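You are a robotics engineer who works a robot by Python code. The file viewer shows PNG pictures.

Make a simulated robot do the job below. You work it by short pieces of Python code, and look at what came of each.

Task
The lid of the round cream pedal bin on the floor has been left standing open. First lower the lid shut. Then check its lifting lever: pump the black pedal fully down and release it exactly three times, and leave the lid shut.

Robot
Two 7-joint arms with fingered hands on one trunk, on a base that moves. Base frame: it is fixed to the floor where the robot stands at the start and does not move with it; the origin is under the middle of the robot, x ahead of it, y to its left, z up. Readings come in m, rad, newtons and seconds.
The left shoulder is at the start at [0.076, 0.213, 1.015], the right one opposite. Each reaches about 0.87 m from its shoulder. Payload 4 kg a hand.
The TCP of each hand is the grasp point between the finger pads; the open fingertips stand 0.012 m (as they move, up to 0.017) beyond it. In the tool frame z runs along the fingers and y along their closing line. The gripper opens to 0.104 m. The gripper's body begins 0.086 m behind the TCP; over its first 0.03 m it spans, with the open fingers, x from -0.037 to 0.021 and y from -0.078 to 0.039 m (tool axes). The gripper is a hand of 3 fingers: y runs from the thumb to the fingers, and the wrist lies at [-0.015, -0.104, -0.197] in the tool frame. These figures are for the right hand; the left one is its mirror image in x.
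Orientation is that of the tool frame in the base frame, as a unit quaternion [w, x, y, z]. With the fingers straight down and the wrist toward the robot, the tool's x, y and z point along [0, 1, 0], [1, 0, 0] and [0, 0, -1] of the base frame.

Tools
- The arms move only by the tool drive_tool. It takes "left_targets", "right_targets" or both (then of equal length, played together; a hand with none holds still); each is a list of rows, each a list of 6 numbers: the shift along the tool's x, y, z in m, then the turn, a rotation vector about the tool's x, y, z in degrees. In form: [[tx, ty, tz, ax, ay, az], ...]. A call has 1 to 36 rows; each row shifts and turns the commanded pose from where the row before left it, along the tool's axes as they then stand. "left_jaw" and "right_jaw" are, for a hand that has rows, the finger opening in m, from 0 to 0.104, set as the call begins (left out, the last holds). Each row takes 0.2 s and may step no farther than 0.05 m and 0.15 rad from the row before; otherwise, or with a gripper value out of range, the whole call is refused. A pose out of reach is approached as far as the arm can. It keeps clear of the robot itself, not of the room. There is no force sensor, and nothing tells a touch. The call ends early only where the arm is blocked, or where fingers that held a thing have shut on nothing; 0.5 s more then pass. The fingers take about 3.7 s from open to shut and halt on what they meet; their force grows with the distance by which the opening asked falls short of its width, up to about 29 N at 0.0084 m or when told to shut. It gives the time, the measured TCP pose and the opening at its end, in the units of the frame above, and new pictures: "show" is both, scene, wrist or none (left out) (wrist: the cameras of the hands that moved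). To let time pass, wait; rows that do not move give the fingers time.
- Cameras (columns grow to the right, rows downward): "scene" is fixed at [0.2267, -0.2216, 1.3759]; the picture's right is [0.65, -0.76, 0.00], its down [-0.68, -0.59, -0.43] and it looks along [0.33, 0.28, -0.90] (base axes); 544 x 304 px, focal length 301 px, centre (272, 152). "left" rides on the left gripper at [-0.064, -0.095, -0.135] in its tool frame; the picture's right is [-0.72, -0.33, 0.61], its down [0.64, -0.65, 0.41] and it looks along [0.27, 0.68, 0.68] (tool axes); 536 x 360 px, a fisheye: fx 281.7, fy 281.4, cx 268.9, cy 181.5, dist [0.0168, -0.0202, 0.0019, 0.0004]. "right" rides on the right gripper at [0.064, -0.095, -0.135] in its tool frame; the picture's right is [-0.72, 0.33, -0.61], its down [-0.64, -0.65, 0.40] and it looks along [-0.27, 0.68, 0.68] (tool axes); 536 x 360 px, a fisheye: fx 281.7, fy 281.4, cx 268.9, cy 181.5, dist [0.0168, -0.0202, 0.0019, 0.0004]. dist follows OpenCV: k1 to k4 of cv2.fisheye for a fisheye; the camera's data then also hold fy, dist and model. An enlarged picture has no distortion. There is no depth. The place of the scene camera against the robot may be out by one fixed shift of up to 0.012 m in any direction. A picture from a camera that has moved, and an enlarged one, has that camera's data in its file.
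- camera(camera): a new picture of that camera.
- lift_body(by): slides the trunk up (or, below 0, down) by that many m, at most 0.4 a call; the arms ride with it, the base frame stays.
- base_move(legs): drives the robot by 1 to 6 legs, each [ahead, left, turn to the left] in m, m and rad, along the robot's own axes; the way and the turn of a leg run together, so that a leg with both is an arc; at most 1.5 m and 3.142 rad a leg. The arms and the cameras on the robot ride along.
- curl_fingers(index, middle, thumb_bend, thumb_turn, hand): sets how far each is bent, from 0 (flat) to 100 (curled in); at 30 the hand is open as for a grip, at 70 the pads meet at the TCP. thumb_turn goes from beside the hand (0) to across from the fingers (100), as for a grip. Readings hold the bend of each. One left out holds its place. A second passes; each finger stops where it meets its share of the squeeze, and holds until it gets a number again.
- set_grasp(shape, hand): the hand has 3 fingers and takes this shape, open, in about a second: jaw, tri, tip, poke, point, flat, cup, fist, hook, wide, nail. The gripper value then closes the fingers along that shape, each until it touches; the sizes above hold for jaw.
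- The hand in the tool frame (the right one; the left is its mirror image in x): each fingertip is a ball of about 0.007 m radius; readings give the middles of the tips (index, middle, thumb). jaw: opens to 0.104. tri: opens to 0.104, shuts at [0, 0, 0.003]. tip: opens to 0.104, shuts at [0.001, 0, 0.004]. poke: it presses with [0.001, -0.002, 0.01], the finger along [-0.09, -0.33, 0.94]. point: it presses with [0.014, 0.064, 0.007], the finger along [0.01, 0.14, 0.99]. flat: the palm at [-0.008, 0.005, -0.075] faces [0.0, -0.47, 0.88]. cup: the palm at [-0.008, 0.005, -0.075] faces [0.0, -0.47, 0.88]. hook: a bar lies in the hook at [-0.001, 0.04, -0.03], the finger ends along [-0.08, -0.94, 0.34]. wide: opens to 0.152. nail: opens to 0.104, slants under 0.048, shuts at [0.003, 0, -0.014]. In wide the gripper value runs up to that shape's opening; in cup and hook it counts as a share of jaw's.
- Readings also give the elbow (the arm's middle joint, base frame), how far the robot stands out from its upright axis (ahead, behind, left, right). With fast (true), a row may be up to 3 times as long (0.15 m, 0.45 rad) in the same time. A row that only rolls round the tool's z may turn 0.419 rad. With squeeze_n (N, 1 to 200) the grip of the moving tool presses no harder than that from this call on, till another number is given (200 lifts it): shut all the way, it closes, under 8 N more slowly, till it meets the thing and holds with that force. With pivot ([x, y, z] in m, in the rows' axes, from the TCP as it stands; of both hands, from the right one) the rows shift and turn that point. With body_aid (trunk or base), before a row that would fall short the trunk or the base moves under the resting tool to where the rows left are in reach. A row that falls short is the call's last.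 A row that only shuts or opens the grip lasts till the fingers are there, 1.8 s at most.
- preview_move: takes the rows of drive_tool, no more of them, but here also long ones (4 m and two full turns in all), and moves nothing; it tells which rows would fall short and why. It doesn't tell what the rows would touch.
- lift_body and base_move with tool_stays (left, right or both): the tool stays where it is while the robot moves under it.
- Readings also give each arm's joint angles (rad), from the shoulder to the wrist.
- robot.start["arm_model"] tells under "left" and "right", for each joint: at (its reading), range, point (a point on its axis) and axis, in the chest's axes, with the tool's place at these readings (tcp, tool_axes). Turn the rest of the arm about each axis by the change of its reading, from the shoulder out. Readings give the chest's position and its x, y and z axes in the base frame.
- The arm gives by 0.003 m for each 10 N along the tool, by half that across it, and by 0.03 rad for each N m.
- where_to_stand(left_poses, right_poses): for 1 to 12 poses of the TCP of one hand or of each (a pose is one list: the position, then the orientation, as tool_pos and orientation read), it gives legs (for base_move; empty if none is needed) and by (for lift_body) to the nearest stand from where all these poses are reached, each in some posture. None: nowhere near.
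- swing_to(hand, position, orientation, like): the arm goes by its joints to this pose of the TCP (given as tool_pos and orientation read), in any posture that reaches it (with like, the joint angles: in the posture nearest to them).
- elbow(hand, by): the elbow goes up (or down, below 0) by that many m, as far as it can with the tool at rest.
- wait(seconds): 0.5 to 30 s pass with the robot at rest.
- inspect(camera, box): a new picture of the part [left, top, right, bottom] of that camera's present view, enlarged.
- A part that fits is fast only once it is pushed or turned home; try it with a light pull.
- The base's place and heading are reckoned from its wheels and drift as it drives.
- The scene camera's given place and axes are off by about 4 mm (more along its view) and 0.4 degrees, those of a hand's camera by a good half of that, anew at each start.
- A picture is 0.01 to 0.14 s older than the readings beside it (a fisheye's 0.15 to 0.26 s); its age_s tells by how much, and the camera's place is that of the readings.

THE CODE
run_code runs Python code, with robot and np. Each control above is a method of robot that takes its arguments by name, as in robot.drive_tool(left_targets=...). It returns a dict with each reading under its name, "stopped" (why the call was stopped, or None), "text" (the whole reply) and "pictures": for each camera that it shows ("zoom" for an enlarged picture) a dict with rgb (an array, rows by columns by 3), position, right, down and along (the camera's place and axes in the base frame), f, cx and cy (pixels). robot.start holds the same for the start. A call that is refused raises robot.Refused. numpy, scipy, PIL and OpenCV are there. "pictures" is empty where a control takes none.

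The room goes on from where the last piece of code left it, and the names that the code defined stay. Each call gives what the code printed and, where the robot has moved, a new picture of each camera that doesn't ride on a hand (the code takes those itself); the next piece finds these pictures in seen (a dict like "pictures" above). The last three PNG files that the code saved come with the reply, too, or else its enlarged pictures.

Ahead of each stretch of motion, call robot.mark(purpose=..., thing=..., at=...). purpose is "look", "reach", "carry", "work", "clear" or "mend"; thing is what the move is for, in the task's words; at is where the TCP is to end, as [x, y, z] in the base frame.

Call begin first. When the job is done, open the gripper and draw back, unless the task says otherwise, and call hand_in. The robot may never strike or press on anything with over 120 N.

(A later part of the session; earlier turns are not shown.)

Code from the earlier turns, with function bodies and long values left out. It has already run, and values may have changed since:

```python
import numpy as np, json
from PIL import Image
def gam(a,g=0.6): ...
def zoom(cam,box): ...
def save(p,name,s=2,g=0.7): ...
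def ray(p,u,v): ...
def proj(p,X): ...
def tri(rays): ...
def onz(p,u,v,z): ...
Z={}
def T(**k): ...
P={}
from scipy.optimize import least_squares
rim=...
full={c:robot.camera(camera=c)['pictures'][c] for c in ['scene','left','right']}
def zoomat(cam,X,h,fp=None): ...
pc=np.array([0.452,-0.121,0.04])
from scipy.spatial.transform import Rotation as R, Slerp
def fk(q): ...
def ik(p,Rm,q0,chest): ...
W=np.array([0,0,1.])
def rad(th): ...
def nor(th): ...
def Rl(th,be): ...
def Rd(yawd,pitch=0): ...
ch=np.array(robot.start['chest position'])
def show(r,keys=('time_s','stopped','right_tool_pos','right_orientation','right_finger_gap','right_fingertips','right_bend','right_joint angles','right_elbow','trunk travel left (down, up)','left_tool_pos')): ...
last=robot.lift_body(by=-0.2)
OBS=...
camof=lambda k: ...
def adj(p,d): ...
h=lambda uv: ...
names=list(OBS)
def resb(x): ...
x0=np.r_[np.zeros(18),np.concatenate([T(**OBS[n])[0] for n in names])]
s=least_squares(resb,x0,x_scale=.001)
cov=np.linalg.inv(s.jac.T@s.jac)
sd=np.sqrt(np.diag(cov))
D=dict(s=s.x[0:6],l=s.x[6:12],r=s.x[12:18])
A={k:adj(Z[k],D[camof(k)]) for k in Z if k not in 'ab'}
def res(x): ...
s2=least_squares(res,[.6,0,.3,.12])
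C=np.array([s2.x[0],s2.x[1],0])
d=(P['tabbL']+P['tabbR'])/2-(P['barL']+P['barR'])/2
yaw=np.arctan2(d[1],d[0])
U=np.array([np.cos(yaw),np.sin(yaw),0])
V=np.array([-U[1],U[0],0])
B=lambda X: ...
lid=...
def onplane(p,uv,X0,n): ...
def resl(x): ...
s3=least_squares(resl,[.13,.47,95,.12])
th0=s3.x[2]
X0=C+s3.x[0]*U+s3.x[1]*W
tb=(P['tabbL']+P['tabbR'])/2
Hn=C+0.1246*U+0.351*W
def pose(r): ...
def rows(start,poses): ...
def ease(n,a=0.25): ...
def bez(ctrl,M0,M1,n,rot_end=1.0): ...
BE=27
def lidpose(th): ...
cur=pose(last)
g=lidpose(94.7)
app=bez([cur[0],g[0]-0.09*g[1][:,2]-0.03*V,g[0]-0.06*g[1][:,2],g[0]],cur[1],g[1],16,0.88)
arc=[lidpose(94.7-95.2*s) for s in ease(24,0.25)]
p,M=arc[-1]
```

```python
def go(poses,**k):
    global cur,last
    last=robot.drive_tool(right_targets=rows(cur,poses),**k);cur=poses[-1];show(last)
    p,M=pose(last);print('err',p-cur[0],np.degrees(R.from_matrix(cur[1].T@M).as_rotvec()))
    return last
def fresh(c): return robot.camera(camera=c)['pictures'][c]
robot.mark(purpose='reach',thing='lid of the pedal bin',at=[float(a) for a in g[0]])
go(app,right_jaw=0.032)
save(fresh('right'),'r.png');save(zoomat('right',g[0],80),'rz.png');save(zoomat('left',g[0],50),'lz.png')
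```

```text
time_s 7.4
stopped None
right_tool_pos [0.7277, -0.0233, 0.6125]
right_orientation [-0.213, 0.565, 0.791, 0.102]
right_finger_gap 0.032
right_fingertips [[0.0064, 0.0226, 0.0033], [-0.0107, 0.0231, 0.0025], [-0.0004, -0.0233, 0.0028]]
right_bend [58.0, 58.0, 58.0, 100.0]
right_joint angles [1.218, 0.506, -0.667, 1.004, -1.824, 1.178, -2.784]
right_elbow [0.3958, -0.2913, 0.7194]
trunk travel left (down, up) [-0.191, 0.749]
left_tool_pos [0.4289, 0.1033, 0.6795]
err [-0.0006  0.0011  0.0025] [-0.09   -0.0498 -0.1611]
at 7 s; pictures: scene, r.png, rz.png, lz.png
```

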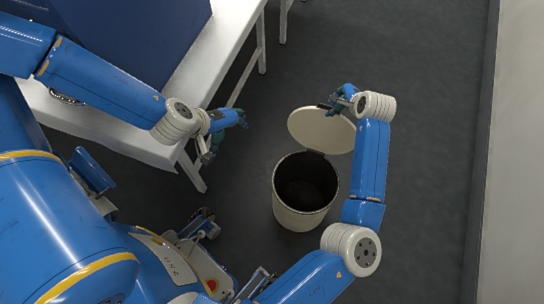

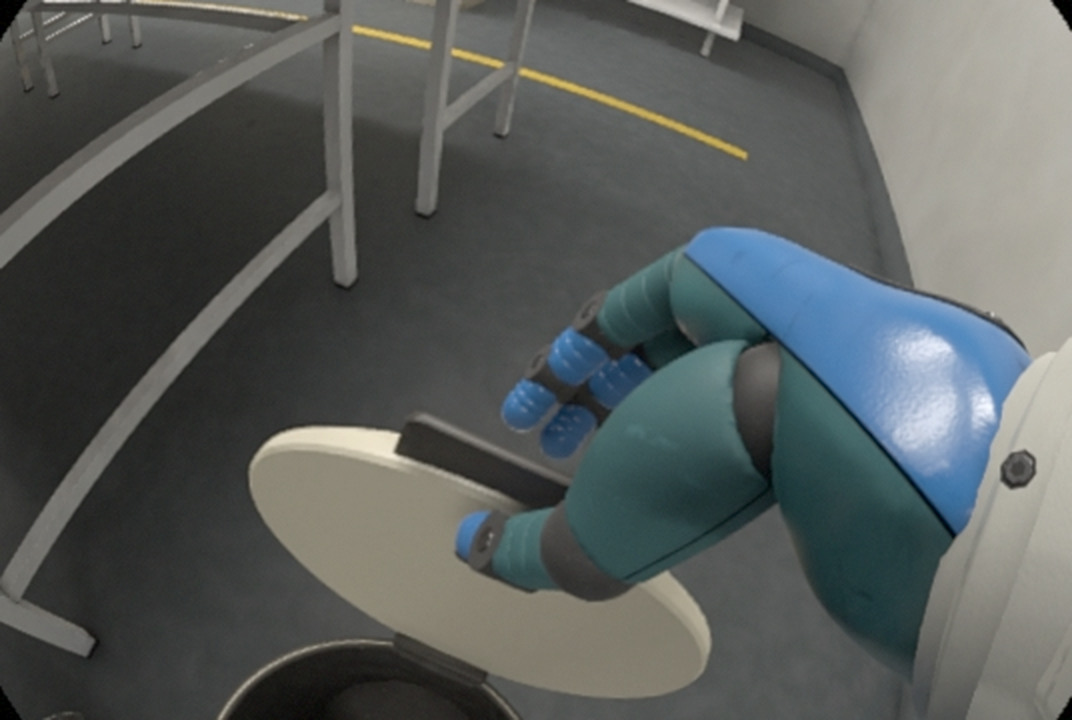

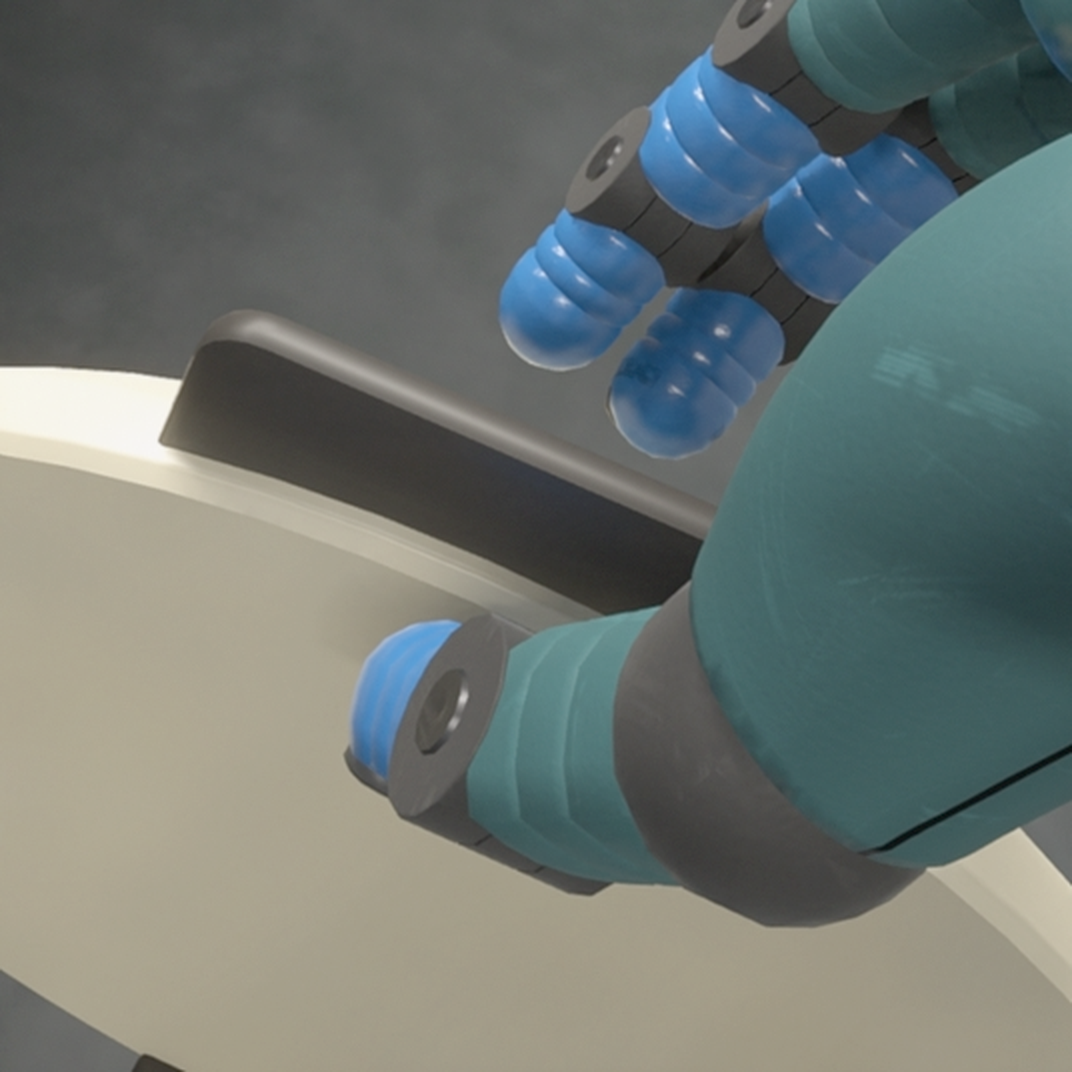

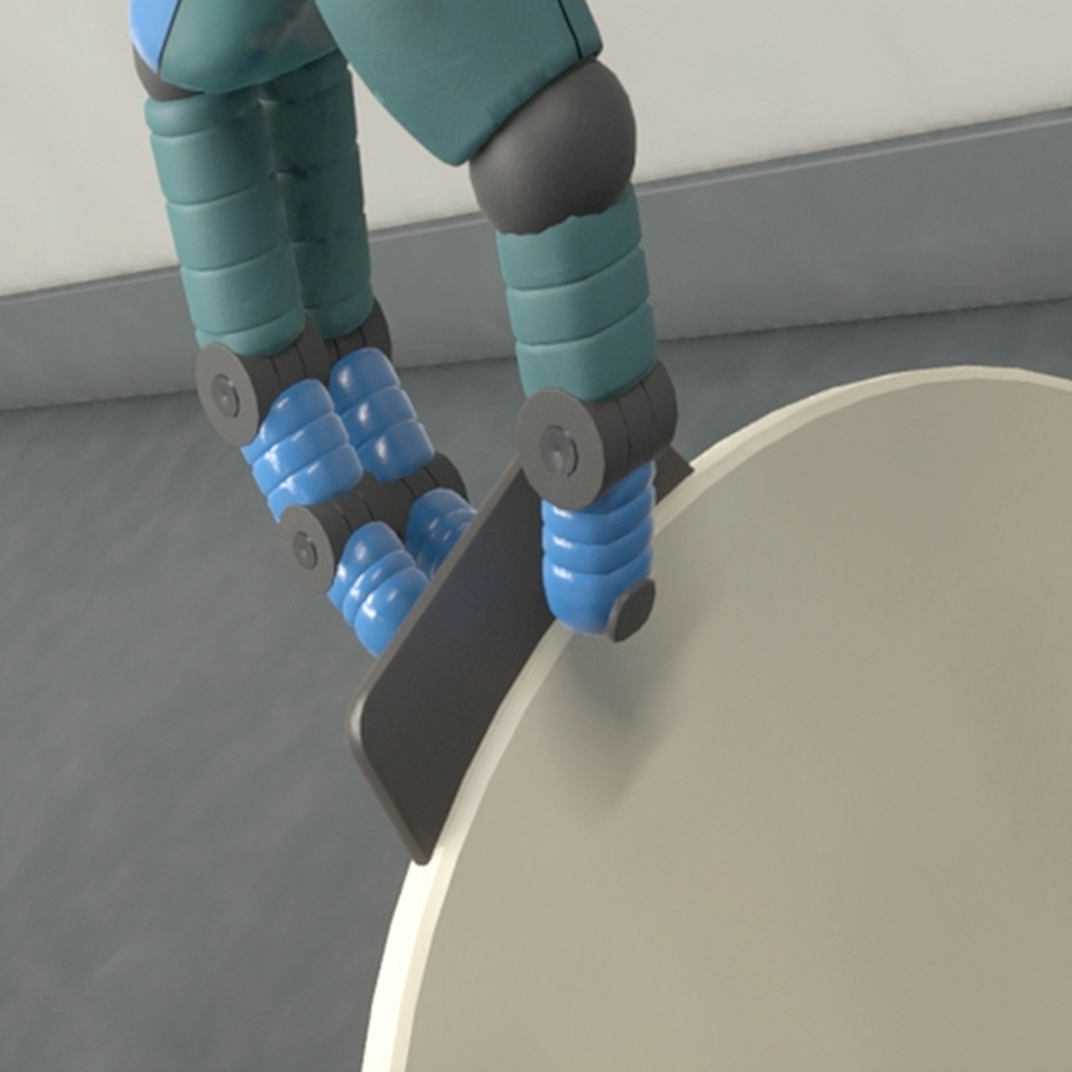

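```python
pz=zoomat('right',g[0],80)
print('tab corner predicted',proj(pz,P['tabbL'])*2+.5,'seen (159,441)', B(onplane(pz,(159,441),tb,nor(th0))))
arc=[g]*3+[lidpose(94.7-(94.7-7)*s) for s in ease(22,0.25)]
robot.mark(purpose='work',thing='lid of the pedal bin',at=[float(a) for a in lidpose(0)[0]])
go(arc,right_jaw=0.012,squeeze_n=8)
Z['a_r']=zoomat('right',cur[0],80);Z['a_l']=zoomat('left',cur[0],40)
save(fresh('left'),'l.png');save(Z['a_r'],'rz.png');save(Z['a_l'],'lz.png')
```

```text
tab corner predicted [[156.3091 436.1545]] seen (159,441) [0.1433 0.0384 0.592 ]
time_s 13.8
stopped None
right_tool_pos [0.4632, -0.1187, 0.3839]
right_orientation [0.162, 0.351, 0.731, 0.562]
right_finger_gap 0.0124
right_fingertips [[0.0059, 0.0138, 0.004], [-0.011, 0.0139, 0.004], [0.0002, -0.0139, 0.0028]]
right_bend [65.0, 65.0, 66.0, 100.0]
right_joint angles [-0.014, 0.733, -0.768, 1.56, -2.731, -0.829, -2.831]
right_elbow [0.0882, -0.4231, 0.5262]
trunk travel left (down, up) [-0.191, 0.749]
left_tool_pos [0.429, 0.1028, 0.6795]
err [-0.0016  0.0011  0.0002] [-0.1672 -0.2097 -0.1836]
at 14 s; pictures: scene, l.png, rz.png, lz.png
```

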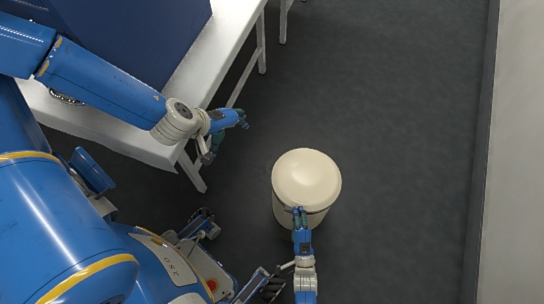

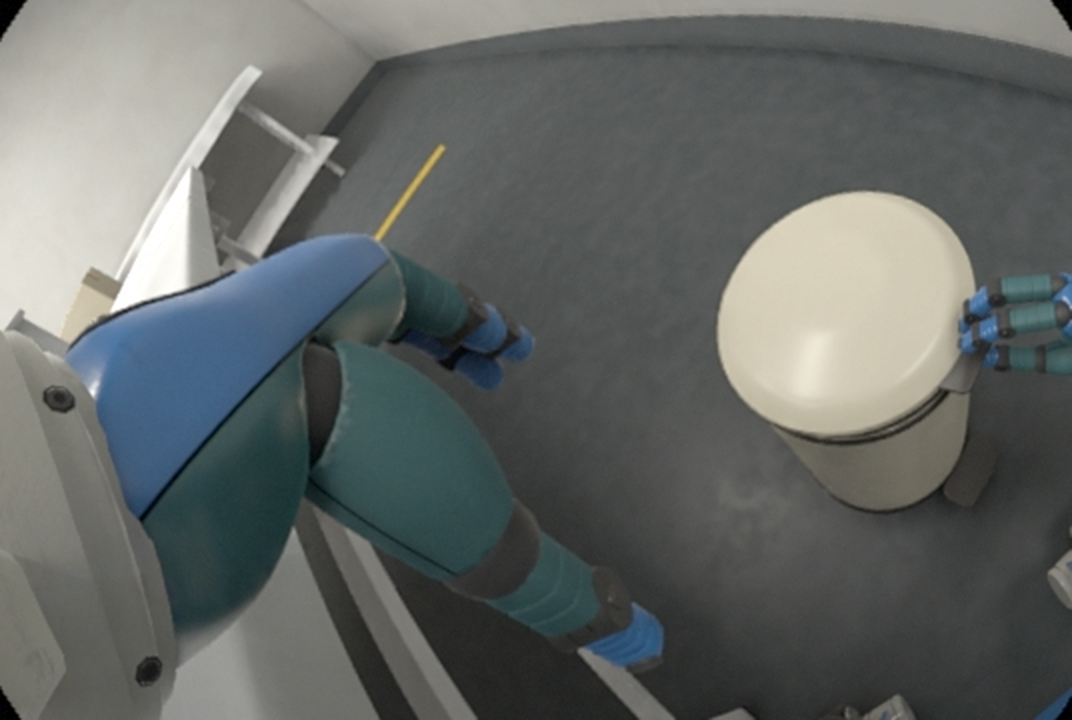

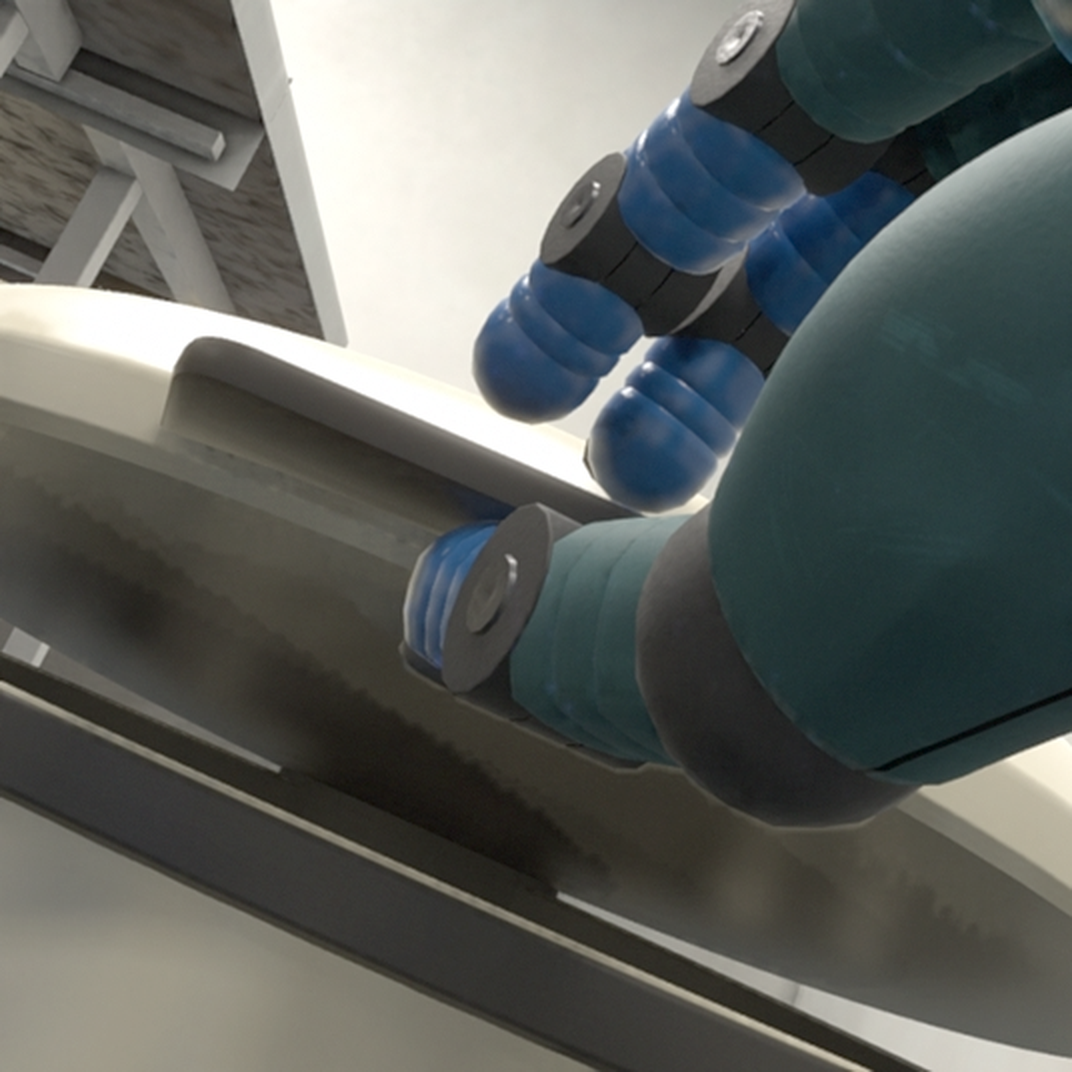

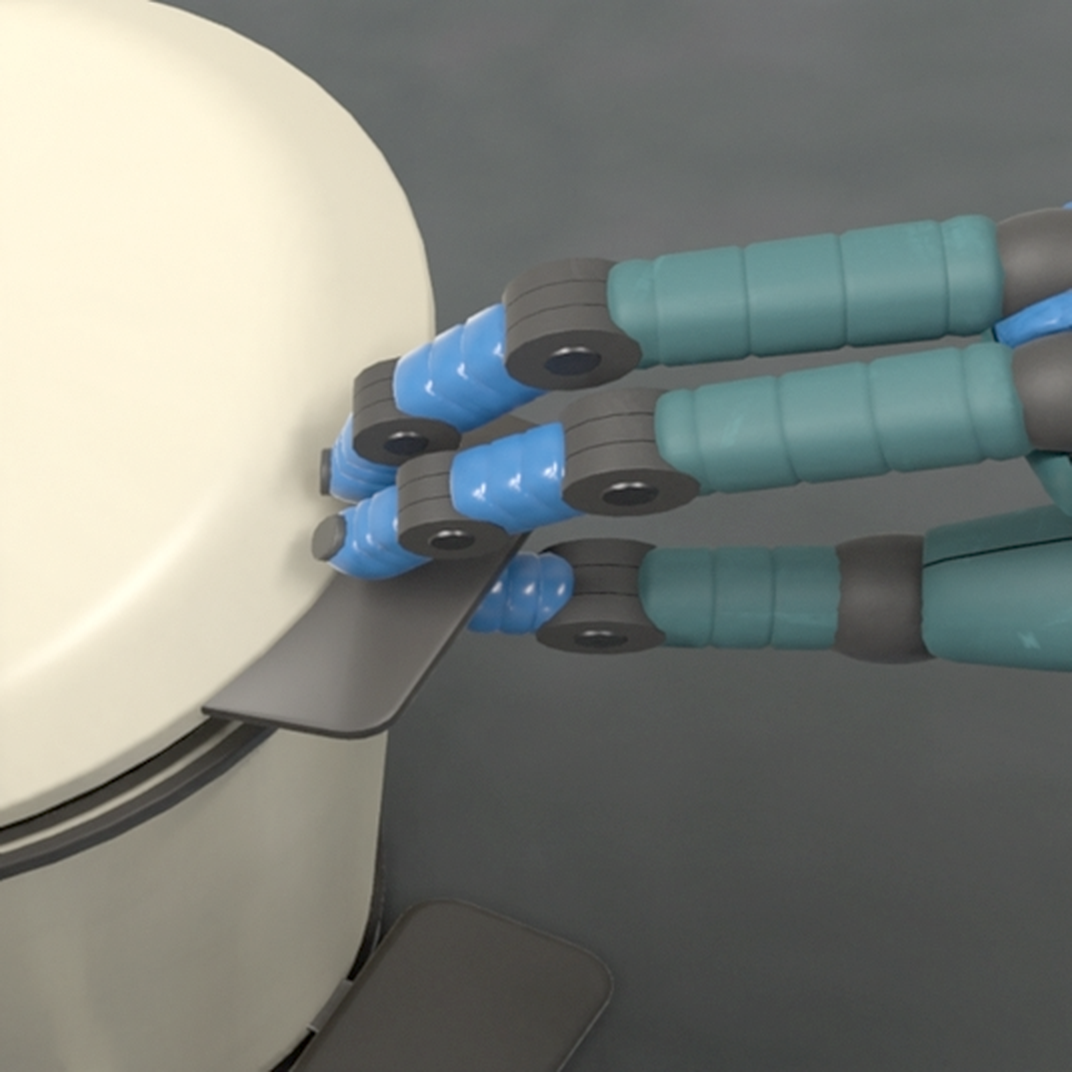

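```python
def crop(p,box,name,s=8,g=.6):
    a=gam(p['rgb'],g)[box[1]:box[3],box[0]:box[2]];Image.fromarray(a).resize((a.shape[1]*s,a.shape[0]*s),Image.BICUBIC).save(name)
crop(full['right'],[0,290,80,360],'wr.png',10);crop(full['left'],[456,240,536,360],'wl.png',8)
Z['ws']=zoom('scene',[200,244,300,304]);save(Z['ws'],'ws.png')
```

```text
at 14 s; pictures: wr.png, wl.png, ws.png
```

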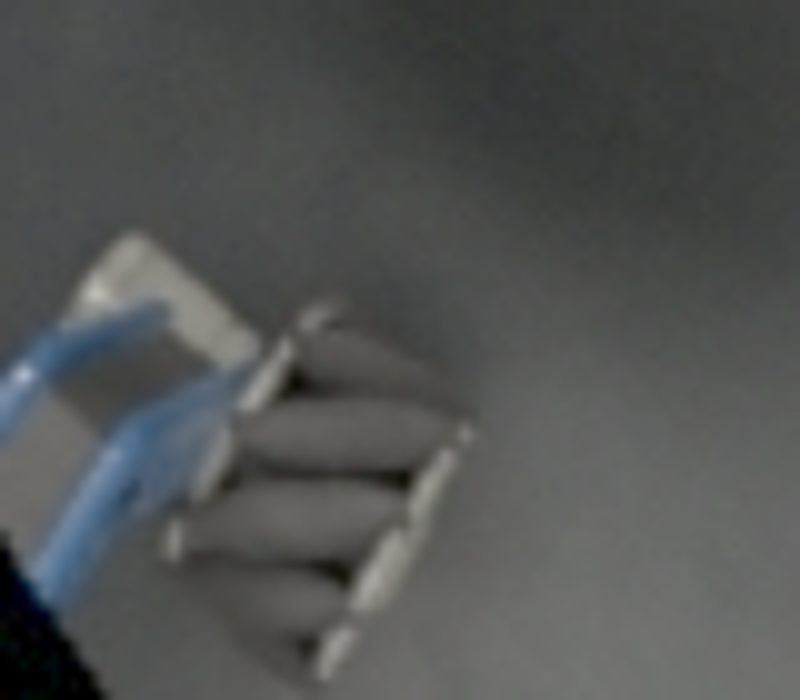

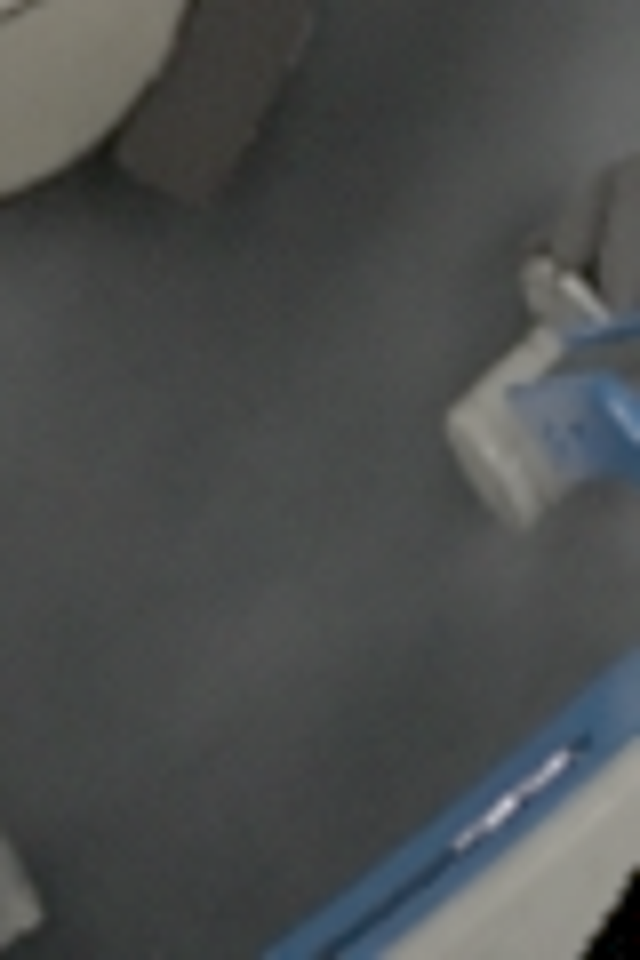

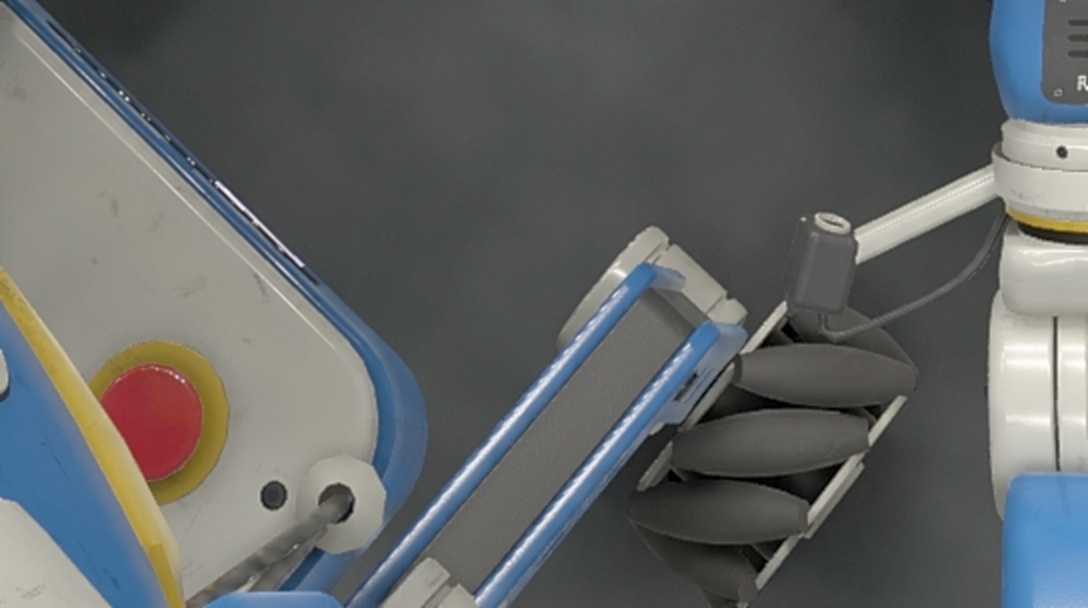

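```python
fr=adj(full['right'],D['r']);fl=adj(full['left'],D['l']);ws=adj(Z['ws'],D['s'])
print('motor',tri([ray(fr,13.5-.5,290+23.2-.5),ray(fl,456+448/8-.5,240+418/8-.5),ray(ws,*h((655,228)))]))
print('strut',tri([ray(fr,4.5-.5,290+34.5-.5),ray(fl,456+605/8-.5,240+380/8-.5),ray(ws,*h((645,270)))]))
print('wheel',tri([ray(fr,47.3-.5,290+42.5-.5),ray(ws,*h((915,385)))]))
print('deck',tri([ray(fl,456+520/8-.5,240+850/8-.5),ray(ws,*h((200,210)))]))
def boxd(X,lo,hi): return np.linalg.norm(np.maximum(0,np.maximum(np.array(lo)-X,X-np.array(hi))))
sph=dict(cam=([.064,-.095,-.135],.018),cam2=([.07,-.11,-.15],.018),kn=([-.012,.028,-.065],.014),kn2=([.012,.028,-.065],.014),palm=([-.01,-.01,-.10],.025),flange=([-.015,-.05,-.125],.034),w1=([-.015,-.075,-.158],.045),w=([-.015,-.104,-.197],.055))
def clear(p,M):
    a=[];b=[]
    for k,(c,r_) in sph.items():
        X=p+M@c;a.append((np.hypot(*(X-C)[:2])-.122-r_,k))
        b.append((min(boxd(X,[0,-.255,0],[.32,-.18,.155]),boxd(X,[0,-.18,0],[.285,-.11,.22]),boxd(X,[0,-.12,0],[.21,.12,.25]))-r_,k))
    return [(round(float(min(x)[0]),3),min(x)[1]) for x in(a,b)]
qn=np.array(last['right_joint angles'])
pp=C-0.157*U+0.012*W
for yw in [20,40,55,70,85]:
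  for tilt in [5,12,20]:
    M=R.from_rotvec(-np.radians(tilt)*V).as_matrix()@Rd(yw)
    q,e=ik(pp,M,np.array([.3,.83,-1.17,1.55,-2.6,.08,-2.8]),ch-[0,0,.33])
    print(yw,tilt,clear(pp,M),q.round(2),round(e,3),(fk(q)[2][3]+ch-[0,0,.33]).round(2))
```

```text
motor (array([ 0.2748, -0.1151,  0.0568]), [0.0017, 0.0006, 0.0014])
strut (array([ 0.2562, -0.1371,  0.2247]), [0.0026, 0.0017, 0.0024])
wheel (array([ 0.2983, -0.2324,  0.0345]), [0.0008, 0.0008])
deck (array([ 0.1732, -0.0257,  0.3364]), [0.0024, 0.0024])
20 5 [(-0.001, 'kn'), (-0.009, 'w')] [ 0.    0.42 -0.63  1.41 -2.81  0.46 -2.95] 0.222 [ 0.1  -0.34  0.35]
20 12 [(0.008, 'kn'), (-0.027, 'w')] [-0.03  0.43 -0.64  1.38 -2.81  0.27 -2.95] 0.262 [ 0.09 -0.34  0.35]
20 20 [(0.017, 'kn'), (-0.048, 'w')] [-0.05  0.44 -0.66  1.32 -2.81  0.05 -2.95] 0.304 [ 0.08 -0.34  0.35]
40 5 [(-0.004, 'kn'), (-0.003, 'cam2')] [ 0.21  0.61 -0.99  1.41 -2.81  0.34 -2.86] 0.0 [ 0.16 -0.38  0.38]
40 12 [(0.005, 'kn'), (-0.021, 'w')] [ 0.14  0.59 -0.93  1.38 -2.81  0.2  -2.95] 0.071 [ 0.14 -0.38  0.37]
40 20 [(0.015, 'kn'), (-0.045, 'w')] [ 0.13  0.6  -0.94  1.31 -2.81 -0.01 -2.95] 0.197 [ 0.13 -0.39  0.37]
55 5 [(-0.003, 'kn'), (-0.015, 'cam2')] [ 0.49  0.71 -1.38  1.35 -2.61  0.16 -2.89] 0.0 [ 0.23 -0.4   0.42]
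55 12 [(0.005, 'kn'), (-0.018, 'cam2')] [ 0.34  0.69 -1.21  1.35 -2.76  0.09 -2.95] 0.0 [ 0.19 -0.4   0.4 ]
55 20 [(0.015, 'kn'), (-0.033, 'w')] [ 0.3   0.69 -1.19  1.3  -2.81 -0.07 -2.95] 0.139 [ 0.18 -0.4   0.4 ]
70 5 [(0.0, 'kn'), (-0.012, 'cam2')] [ 0.78  0.69 -1.81  1.28 -2.64 -0.06 -2.72] 0.001 [ 0.3  -0.38  0.47]
70 12 [(0.009, 'kn'), (-0.018, 'cam2')] [ 0.6   0.73 -1.58  1.3  -2.74 -0.06 -2.88] 0.0 [ 0.25 -0.4   0.44]
70 20 [(0.018, 'kn'), (-0.018, 'cam')] [ 0.5   0.72 -1.46  1.27 -2.81 -0.14 -2.95] 0.104 [ 0.23 -0.4   0.43]
85 5 [(0.006, 'kn'), (0.012, 'cam2')] [ 0.93  0.61 -2.04  1.18 -2.81 -0.25 -2.57] 0.001 [ 0.33 -0.35  0.49]
85 12 [(0.014, 'kn'), (-0.004, 'cam2')] [ 0.8   0.68 -1.86  1.23 -2.81 -0.21 -2.79] 0.001 [ 0.3  -0.38  0.47]
85 20 [(0.023, 'kn'), (-0.018, 'cam2')] [ 0.7   0.71 -1.73  1.23 -2.81 -0.23 -2.95] 0.091 [ 0.28 -0.39  0.45]
at 14 s; pictures: none, as the robot has not moved
```

```python
down=[]
for s_ in ease(5,0.3):
    p,M=lidpose(7-6.5*s_);down.append((p-0.0005*U*s_,M))
Mp=R.from_rotvec(-np.radians(10)*V).as_matrix()@Rd(72)
p0,M0=down[-1];sl=Slerp([0,1],R.from_matrix([M0,Mp]))
back=[(p0+s_*(-0.042*U-0.015*V),sl(0.08*s_).as_matrix()) for s_ in ease(4,0.3)]
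sw=bez([back[-1][0],back[-1][0]-0.03*W-0.005*U,C-0.165*U+0.26*W,C-0.162*U+0.23*W],back[-1][1],Mp,14)
print(robot.preview_move(right_targets=rows(cur,down+back+sw))['text'])
robot.mark(purpose='work',thing='lid of the pedal bin',at=[float(a) for a in down[-1][0]])
go(down,right_jaw=0.018)
Z['b_r']=zoomat('right',cur[0],80);save(Z['b_r'],'rz.png')
if last['stopped'] is None:
    robot.mark(purpose='clear',thing='lid of the pedal bin',at=[float(a) for a in back[-1][0]])
    go(back)
Z['c_r']=zoomat('right',p0,80);save(Z['c_r'],'rz2.png')
Z['c_l']=zoomat('left',pc+[0,0,.02],30);save(Z['c_l'],'lz.png',2,.6)
Z['shut_s']=zoom('scene',[255,130,375,252])
```

```text
every row is in reach
right fingertips at the last pose, as now bent (base frame): [[0.436, -0.11, 0.227], [0.452, -0.114, 0.23], [0.433, -0.138, 0.226]]
time_s 15.4
stopped None
right_tool_pos [0.4633, -0.1202, 0.3559]
right_orientation [0.186, 0.329, 0.714, 0.589]
right_finger_gap 0.0188
right_fingertips [[0.0064, 0.0158, 0.0048], [-0.0111, 0.0161, 0.004], [-0.0002, -0.0166, 0.003]]
right_bend [63.0, 64.0, 63.0, 100.0]
right_joint angles [0.031, 0.641, -0.805, 1.342, -2.78, -1.038, -2.831]
right_elbow [0.1001, -0.3987, 0.5093]
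trunk travel left (down, up) [-0.191, 0.749]
left_tool_pos [0.4289, 0.1029, 0.6795]
err [0.0009 0.0005 0.0016] [-0.0218 -0.0324  0.0846]
time_s 17.2
stopped None
right_tool_pos [0.4285, -0.1489, 0.3541]
right_orientation [0.181, 0.319, 0.748, 0.553]
right_finger_gap 0.0188
right_fingertips [[0.0064, 0.0158, 0.0048], [-0.0111, 0.0161, 0.004], [-0.0002, -0.0166, 0.003]]
right_bend [63.0, 64.0, 63.0, 100.0]
right_joint angles [-0.049, 0.778, -0.801, 1.477, -2.796, -0.983, -2.841]
right_elbow [0.0739, -0.4321, 0.5341]
trunk travel left (down, up) [-0.191, 0.749]
left_tool_pos [0.4289, 0.1028, 0.6795]
err [ 0.0004  0.0002 -0.0002] [-0.2542 -0.0825  0.0099]
at 17 s; pictures: scene, rz.png, rz2.png, lz.png
```

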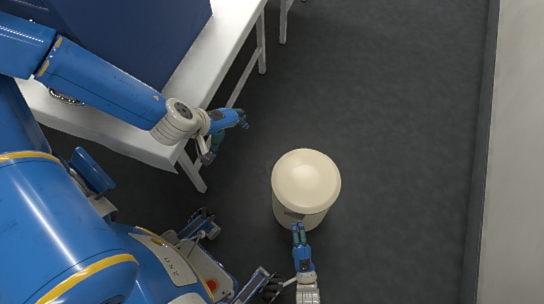

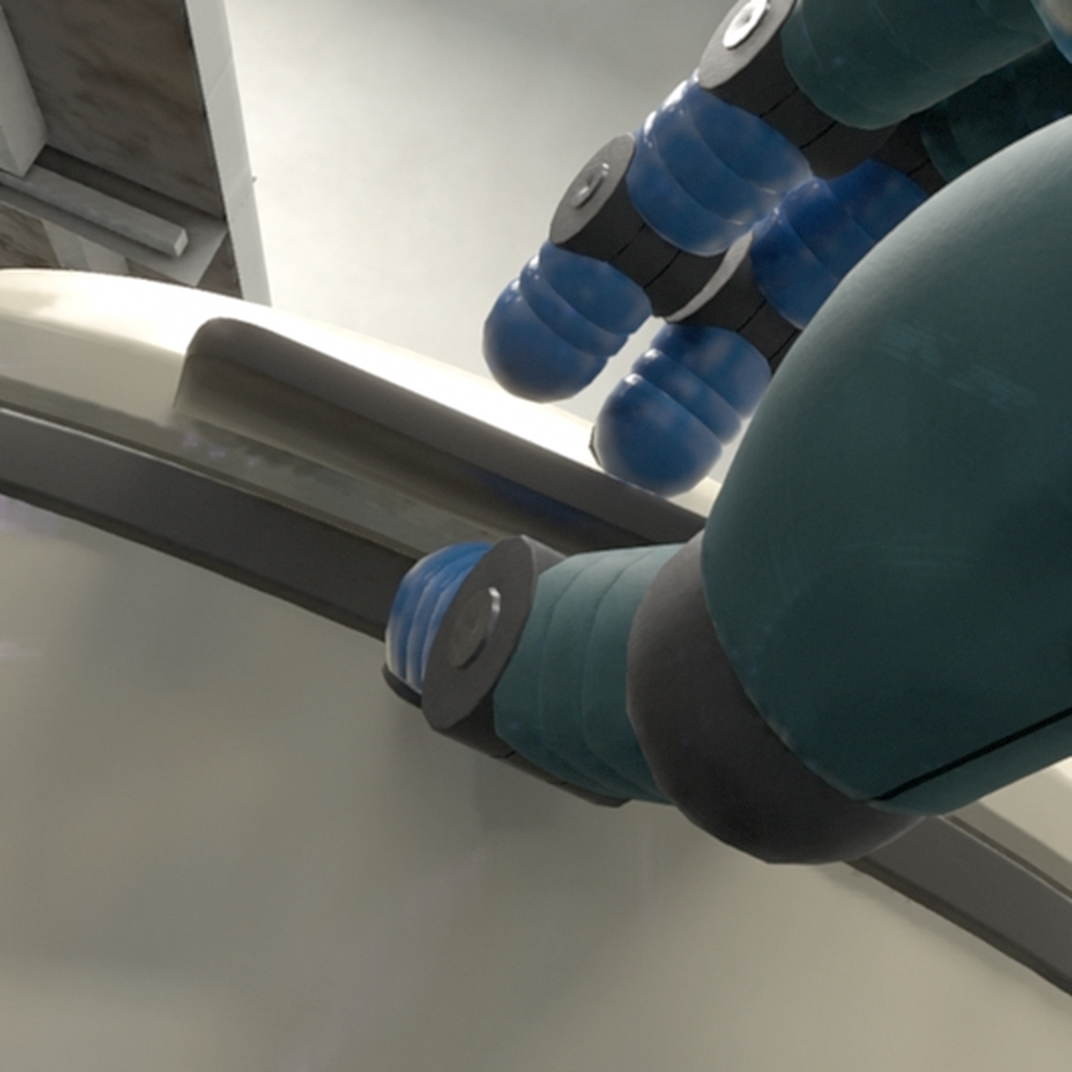

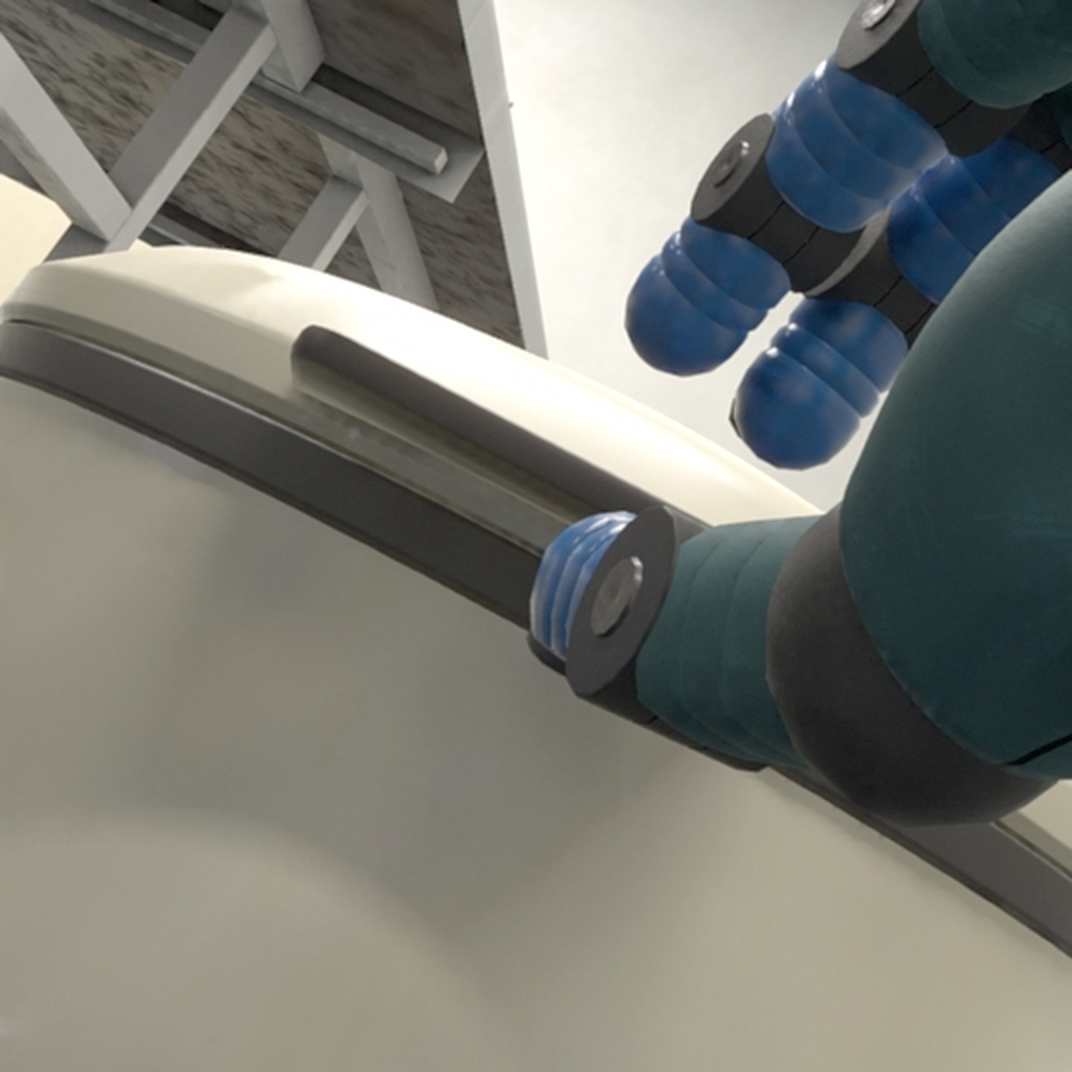

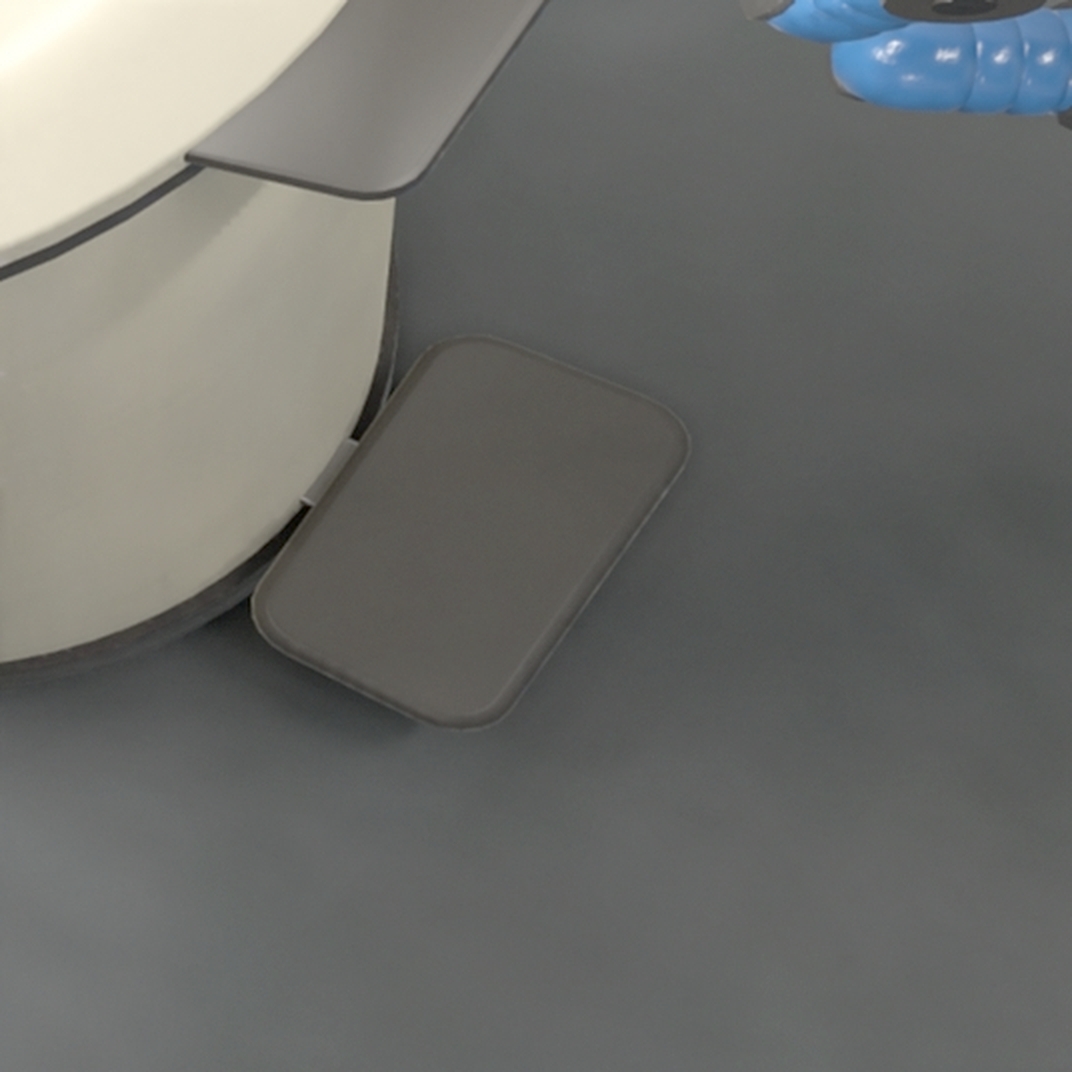

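```python
print([clear(*x) for x in sw[::3]])
robot.mark(purpose='reach',thing='black pedal',at=[float(a) for a in C-0.162*U+0.08*W])
go(sw,right_jaw=0.0,squeeze_n=200)
if last['stopped'] is None and np.linalg.norm(pose(last)[0]-cur[0])<0.006:
    Z['d_r']=zoomat('right',pc,70)
    last=robot.lift_body(by=-0.15);show(last);cur=(cur[0]-0.15*W,cur[1]);print(pose(last)[0]-cur[0])
Z['e_r']=zoomat('right',pc,100);Z['e_l']=zoomat('left',pc,35)
save(Z['e_r'],'rz.png',2,.6);save(Z['e_l'],'lz.png',2,.6)
a=np.hstack([fresh(c)['rgb'] for c in ['left','right']]);Image.fromarray(gam(a,.7)).save('lr.png')
```

```text
[[(0.088, 'kn'), (0.082, 'cam2')], [(0.075, 'kn'), (0.095, 'cam')], [(0.051, 'kn'), (0.106, 'cam')], [(0.026, 'kn'), (0.111, 'cam')], [(0.012, 'kn'), (0.114, 'cam')]]
time_s 20.5
stopped None
right_tool_pos [0.4382, -0.1235, 0.2307]
right_orientation [0.079, 0.157, 0.983, 0.044]
right_finger_gap 0.0
right_fingertips [[0.0066, 0.0034, 0.0042], [-0.0105, 0.0016, 0.0043], [-0.0014, -0.0059, 0.0024]]
right_bend [70.0, 71.0, 71.0, 100.0]
right_joint angles [0.778, 0.939, -1.665, 1.674, -2.782, 0.096, -2.71]
right_elbow [0.2766, -0.4394, 0.6408]
trunk travel left (down, up) [-0.191, 0.749]
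left_tool_pos [0.4289, 0.1029, 0.6795]
err [0.002  0.0014 0.0007] [-0.2529 -0.2858  0.1508]
time_s 23.5
stopped the arm was blocked; the commanded pose is now the measured one
right_tool_pos [0.4367, -0.1245, 0.1054]
right_orientation [0.079, 0.157, 0.983, 0.044]
right_finger_gap 0.0
right_fingertips [[0.0057, 0.0044, 0.0037], [-0.0105, 0.0016, 0.0043], [-0.0014, -0.0059, 0.0024]]
right_bend [70.0, 71.0, 71.0, 100.0]
right_joint angles [0.775, 0.922, -1.676, 1.644, -2.871, 0.08, -2.621]
right_elbow [0.2747, -0.4377, 0.5215]
trunk travel left (down, up) [-0.072, 0.868]
left_tool_pos [0.4381, 0.0884, 0.5686]
[0.0005 0.0004 0.0254]
at 23 s; pictures: scene, rz.png, lz.png, lr.png
```

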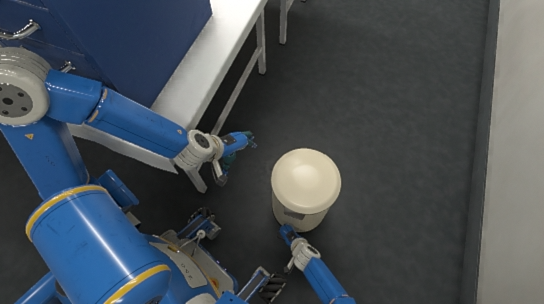

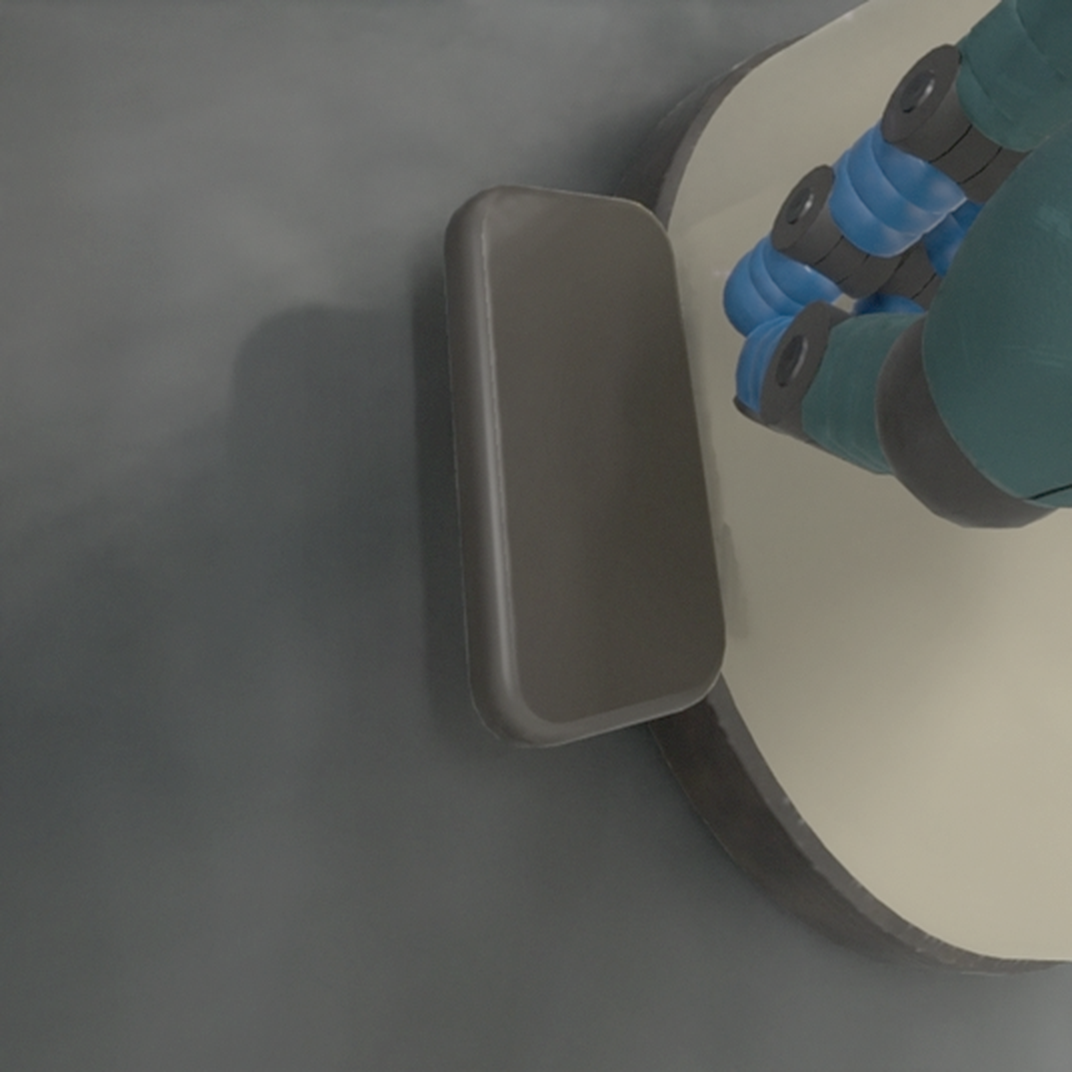

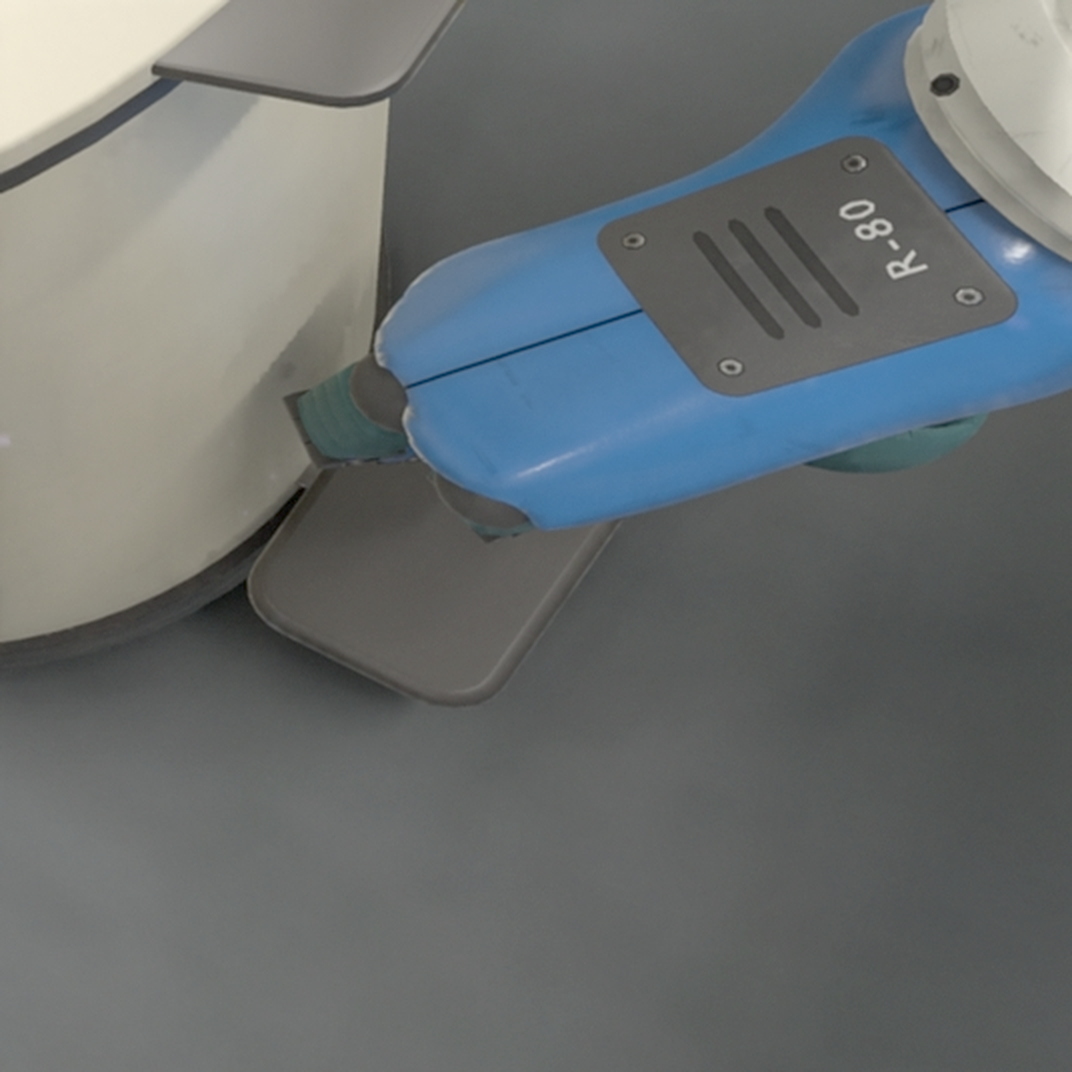

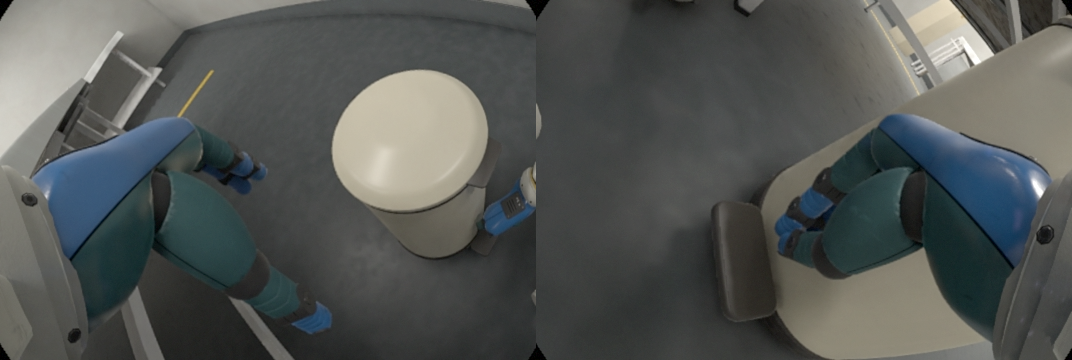

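```python
print(last['text'])
Z['f_s']=zoom('scene',[140,105,270,200]);save(Z['f_s'],'fs.png')
Z['f_l']=fresh('left');Z['f_r']=fresh('right');save(Z['f_l'],'l.png');save(Z['f_r'],'r.png')
```

```text
time_s: 23.5
left_tool_pos: [0.4381, 0.0884, 0.5686]
left_orientation: [0.009, 0.708, 0.706, 0.003]
left_finger_gap: 0.1037
left_shape: jaw
left_bend: [30.0, 30.0, 30.0, 97.0]
left_fingertips: [[-0.0066, 0.0579, 0.0037], [0.011, 0.0599, 0.0044], [0.0001, -0.0591, 0.0031]]
left_joint angles: [2.845, 0.845, -2.505, 2.419, 1.443, -0.576, 1.89]
left_elbow: [0.1836, 0.2795, 0.9918]
right_tool_pos: [0.4367, -0.1245, 0.1054]
right_orientation: [0.079, 0.157, 0.983, 0.044]
right_finger_gap: 0.0
right_shape: jaw
right_bend: [70.0, 71.0, 71.0, 100.0]
right_fingertips: [[0.0057, 0.0044, 0.0037], [-0.0105, 0.0016, 0.0043], [-0.0014, -0.0059, 0.0024]]
right_joint angles: [0.775, 0.922, -1.676, 1.644, -2.871, 0.08, -2.621]
right_elbow: [0.2747, -0.4377, 0.5215]
trunk travel left (down, up): [-0.072, 0.868]
robot x, y, heading: [-0.0042, -0.0021, 0.0]
stands out: [0.513, 0.34, 0.351, 0.515]
chest position: [0.0011, -0.0007, 0.6563]
chest axes: [[1.0, 0.0001, -0.0021], [-0.0001, 1.0, 0.0008], [0.0021, -0.0008, 1.0]]
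stopped: the arm was blocked; the commanded pose is now the measured one
the left hand was carried 0.016 m aside
at 23 s; pictures: fs.png, l.png, r.png
```

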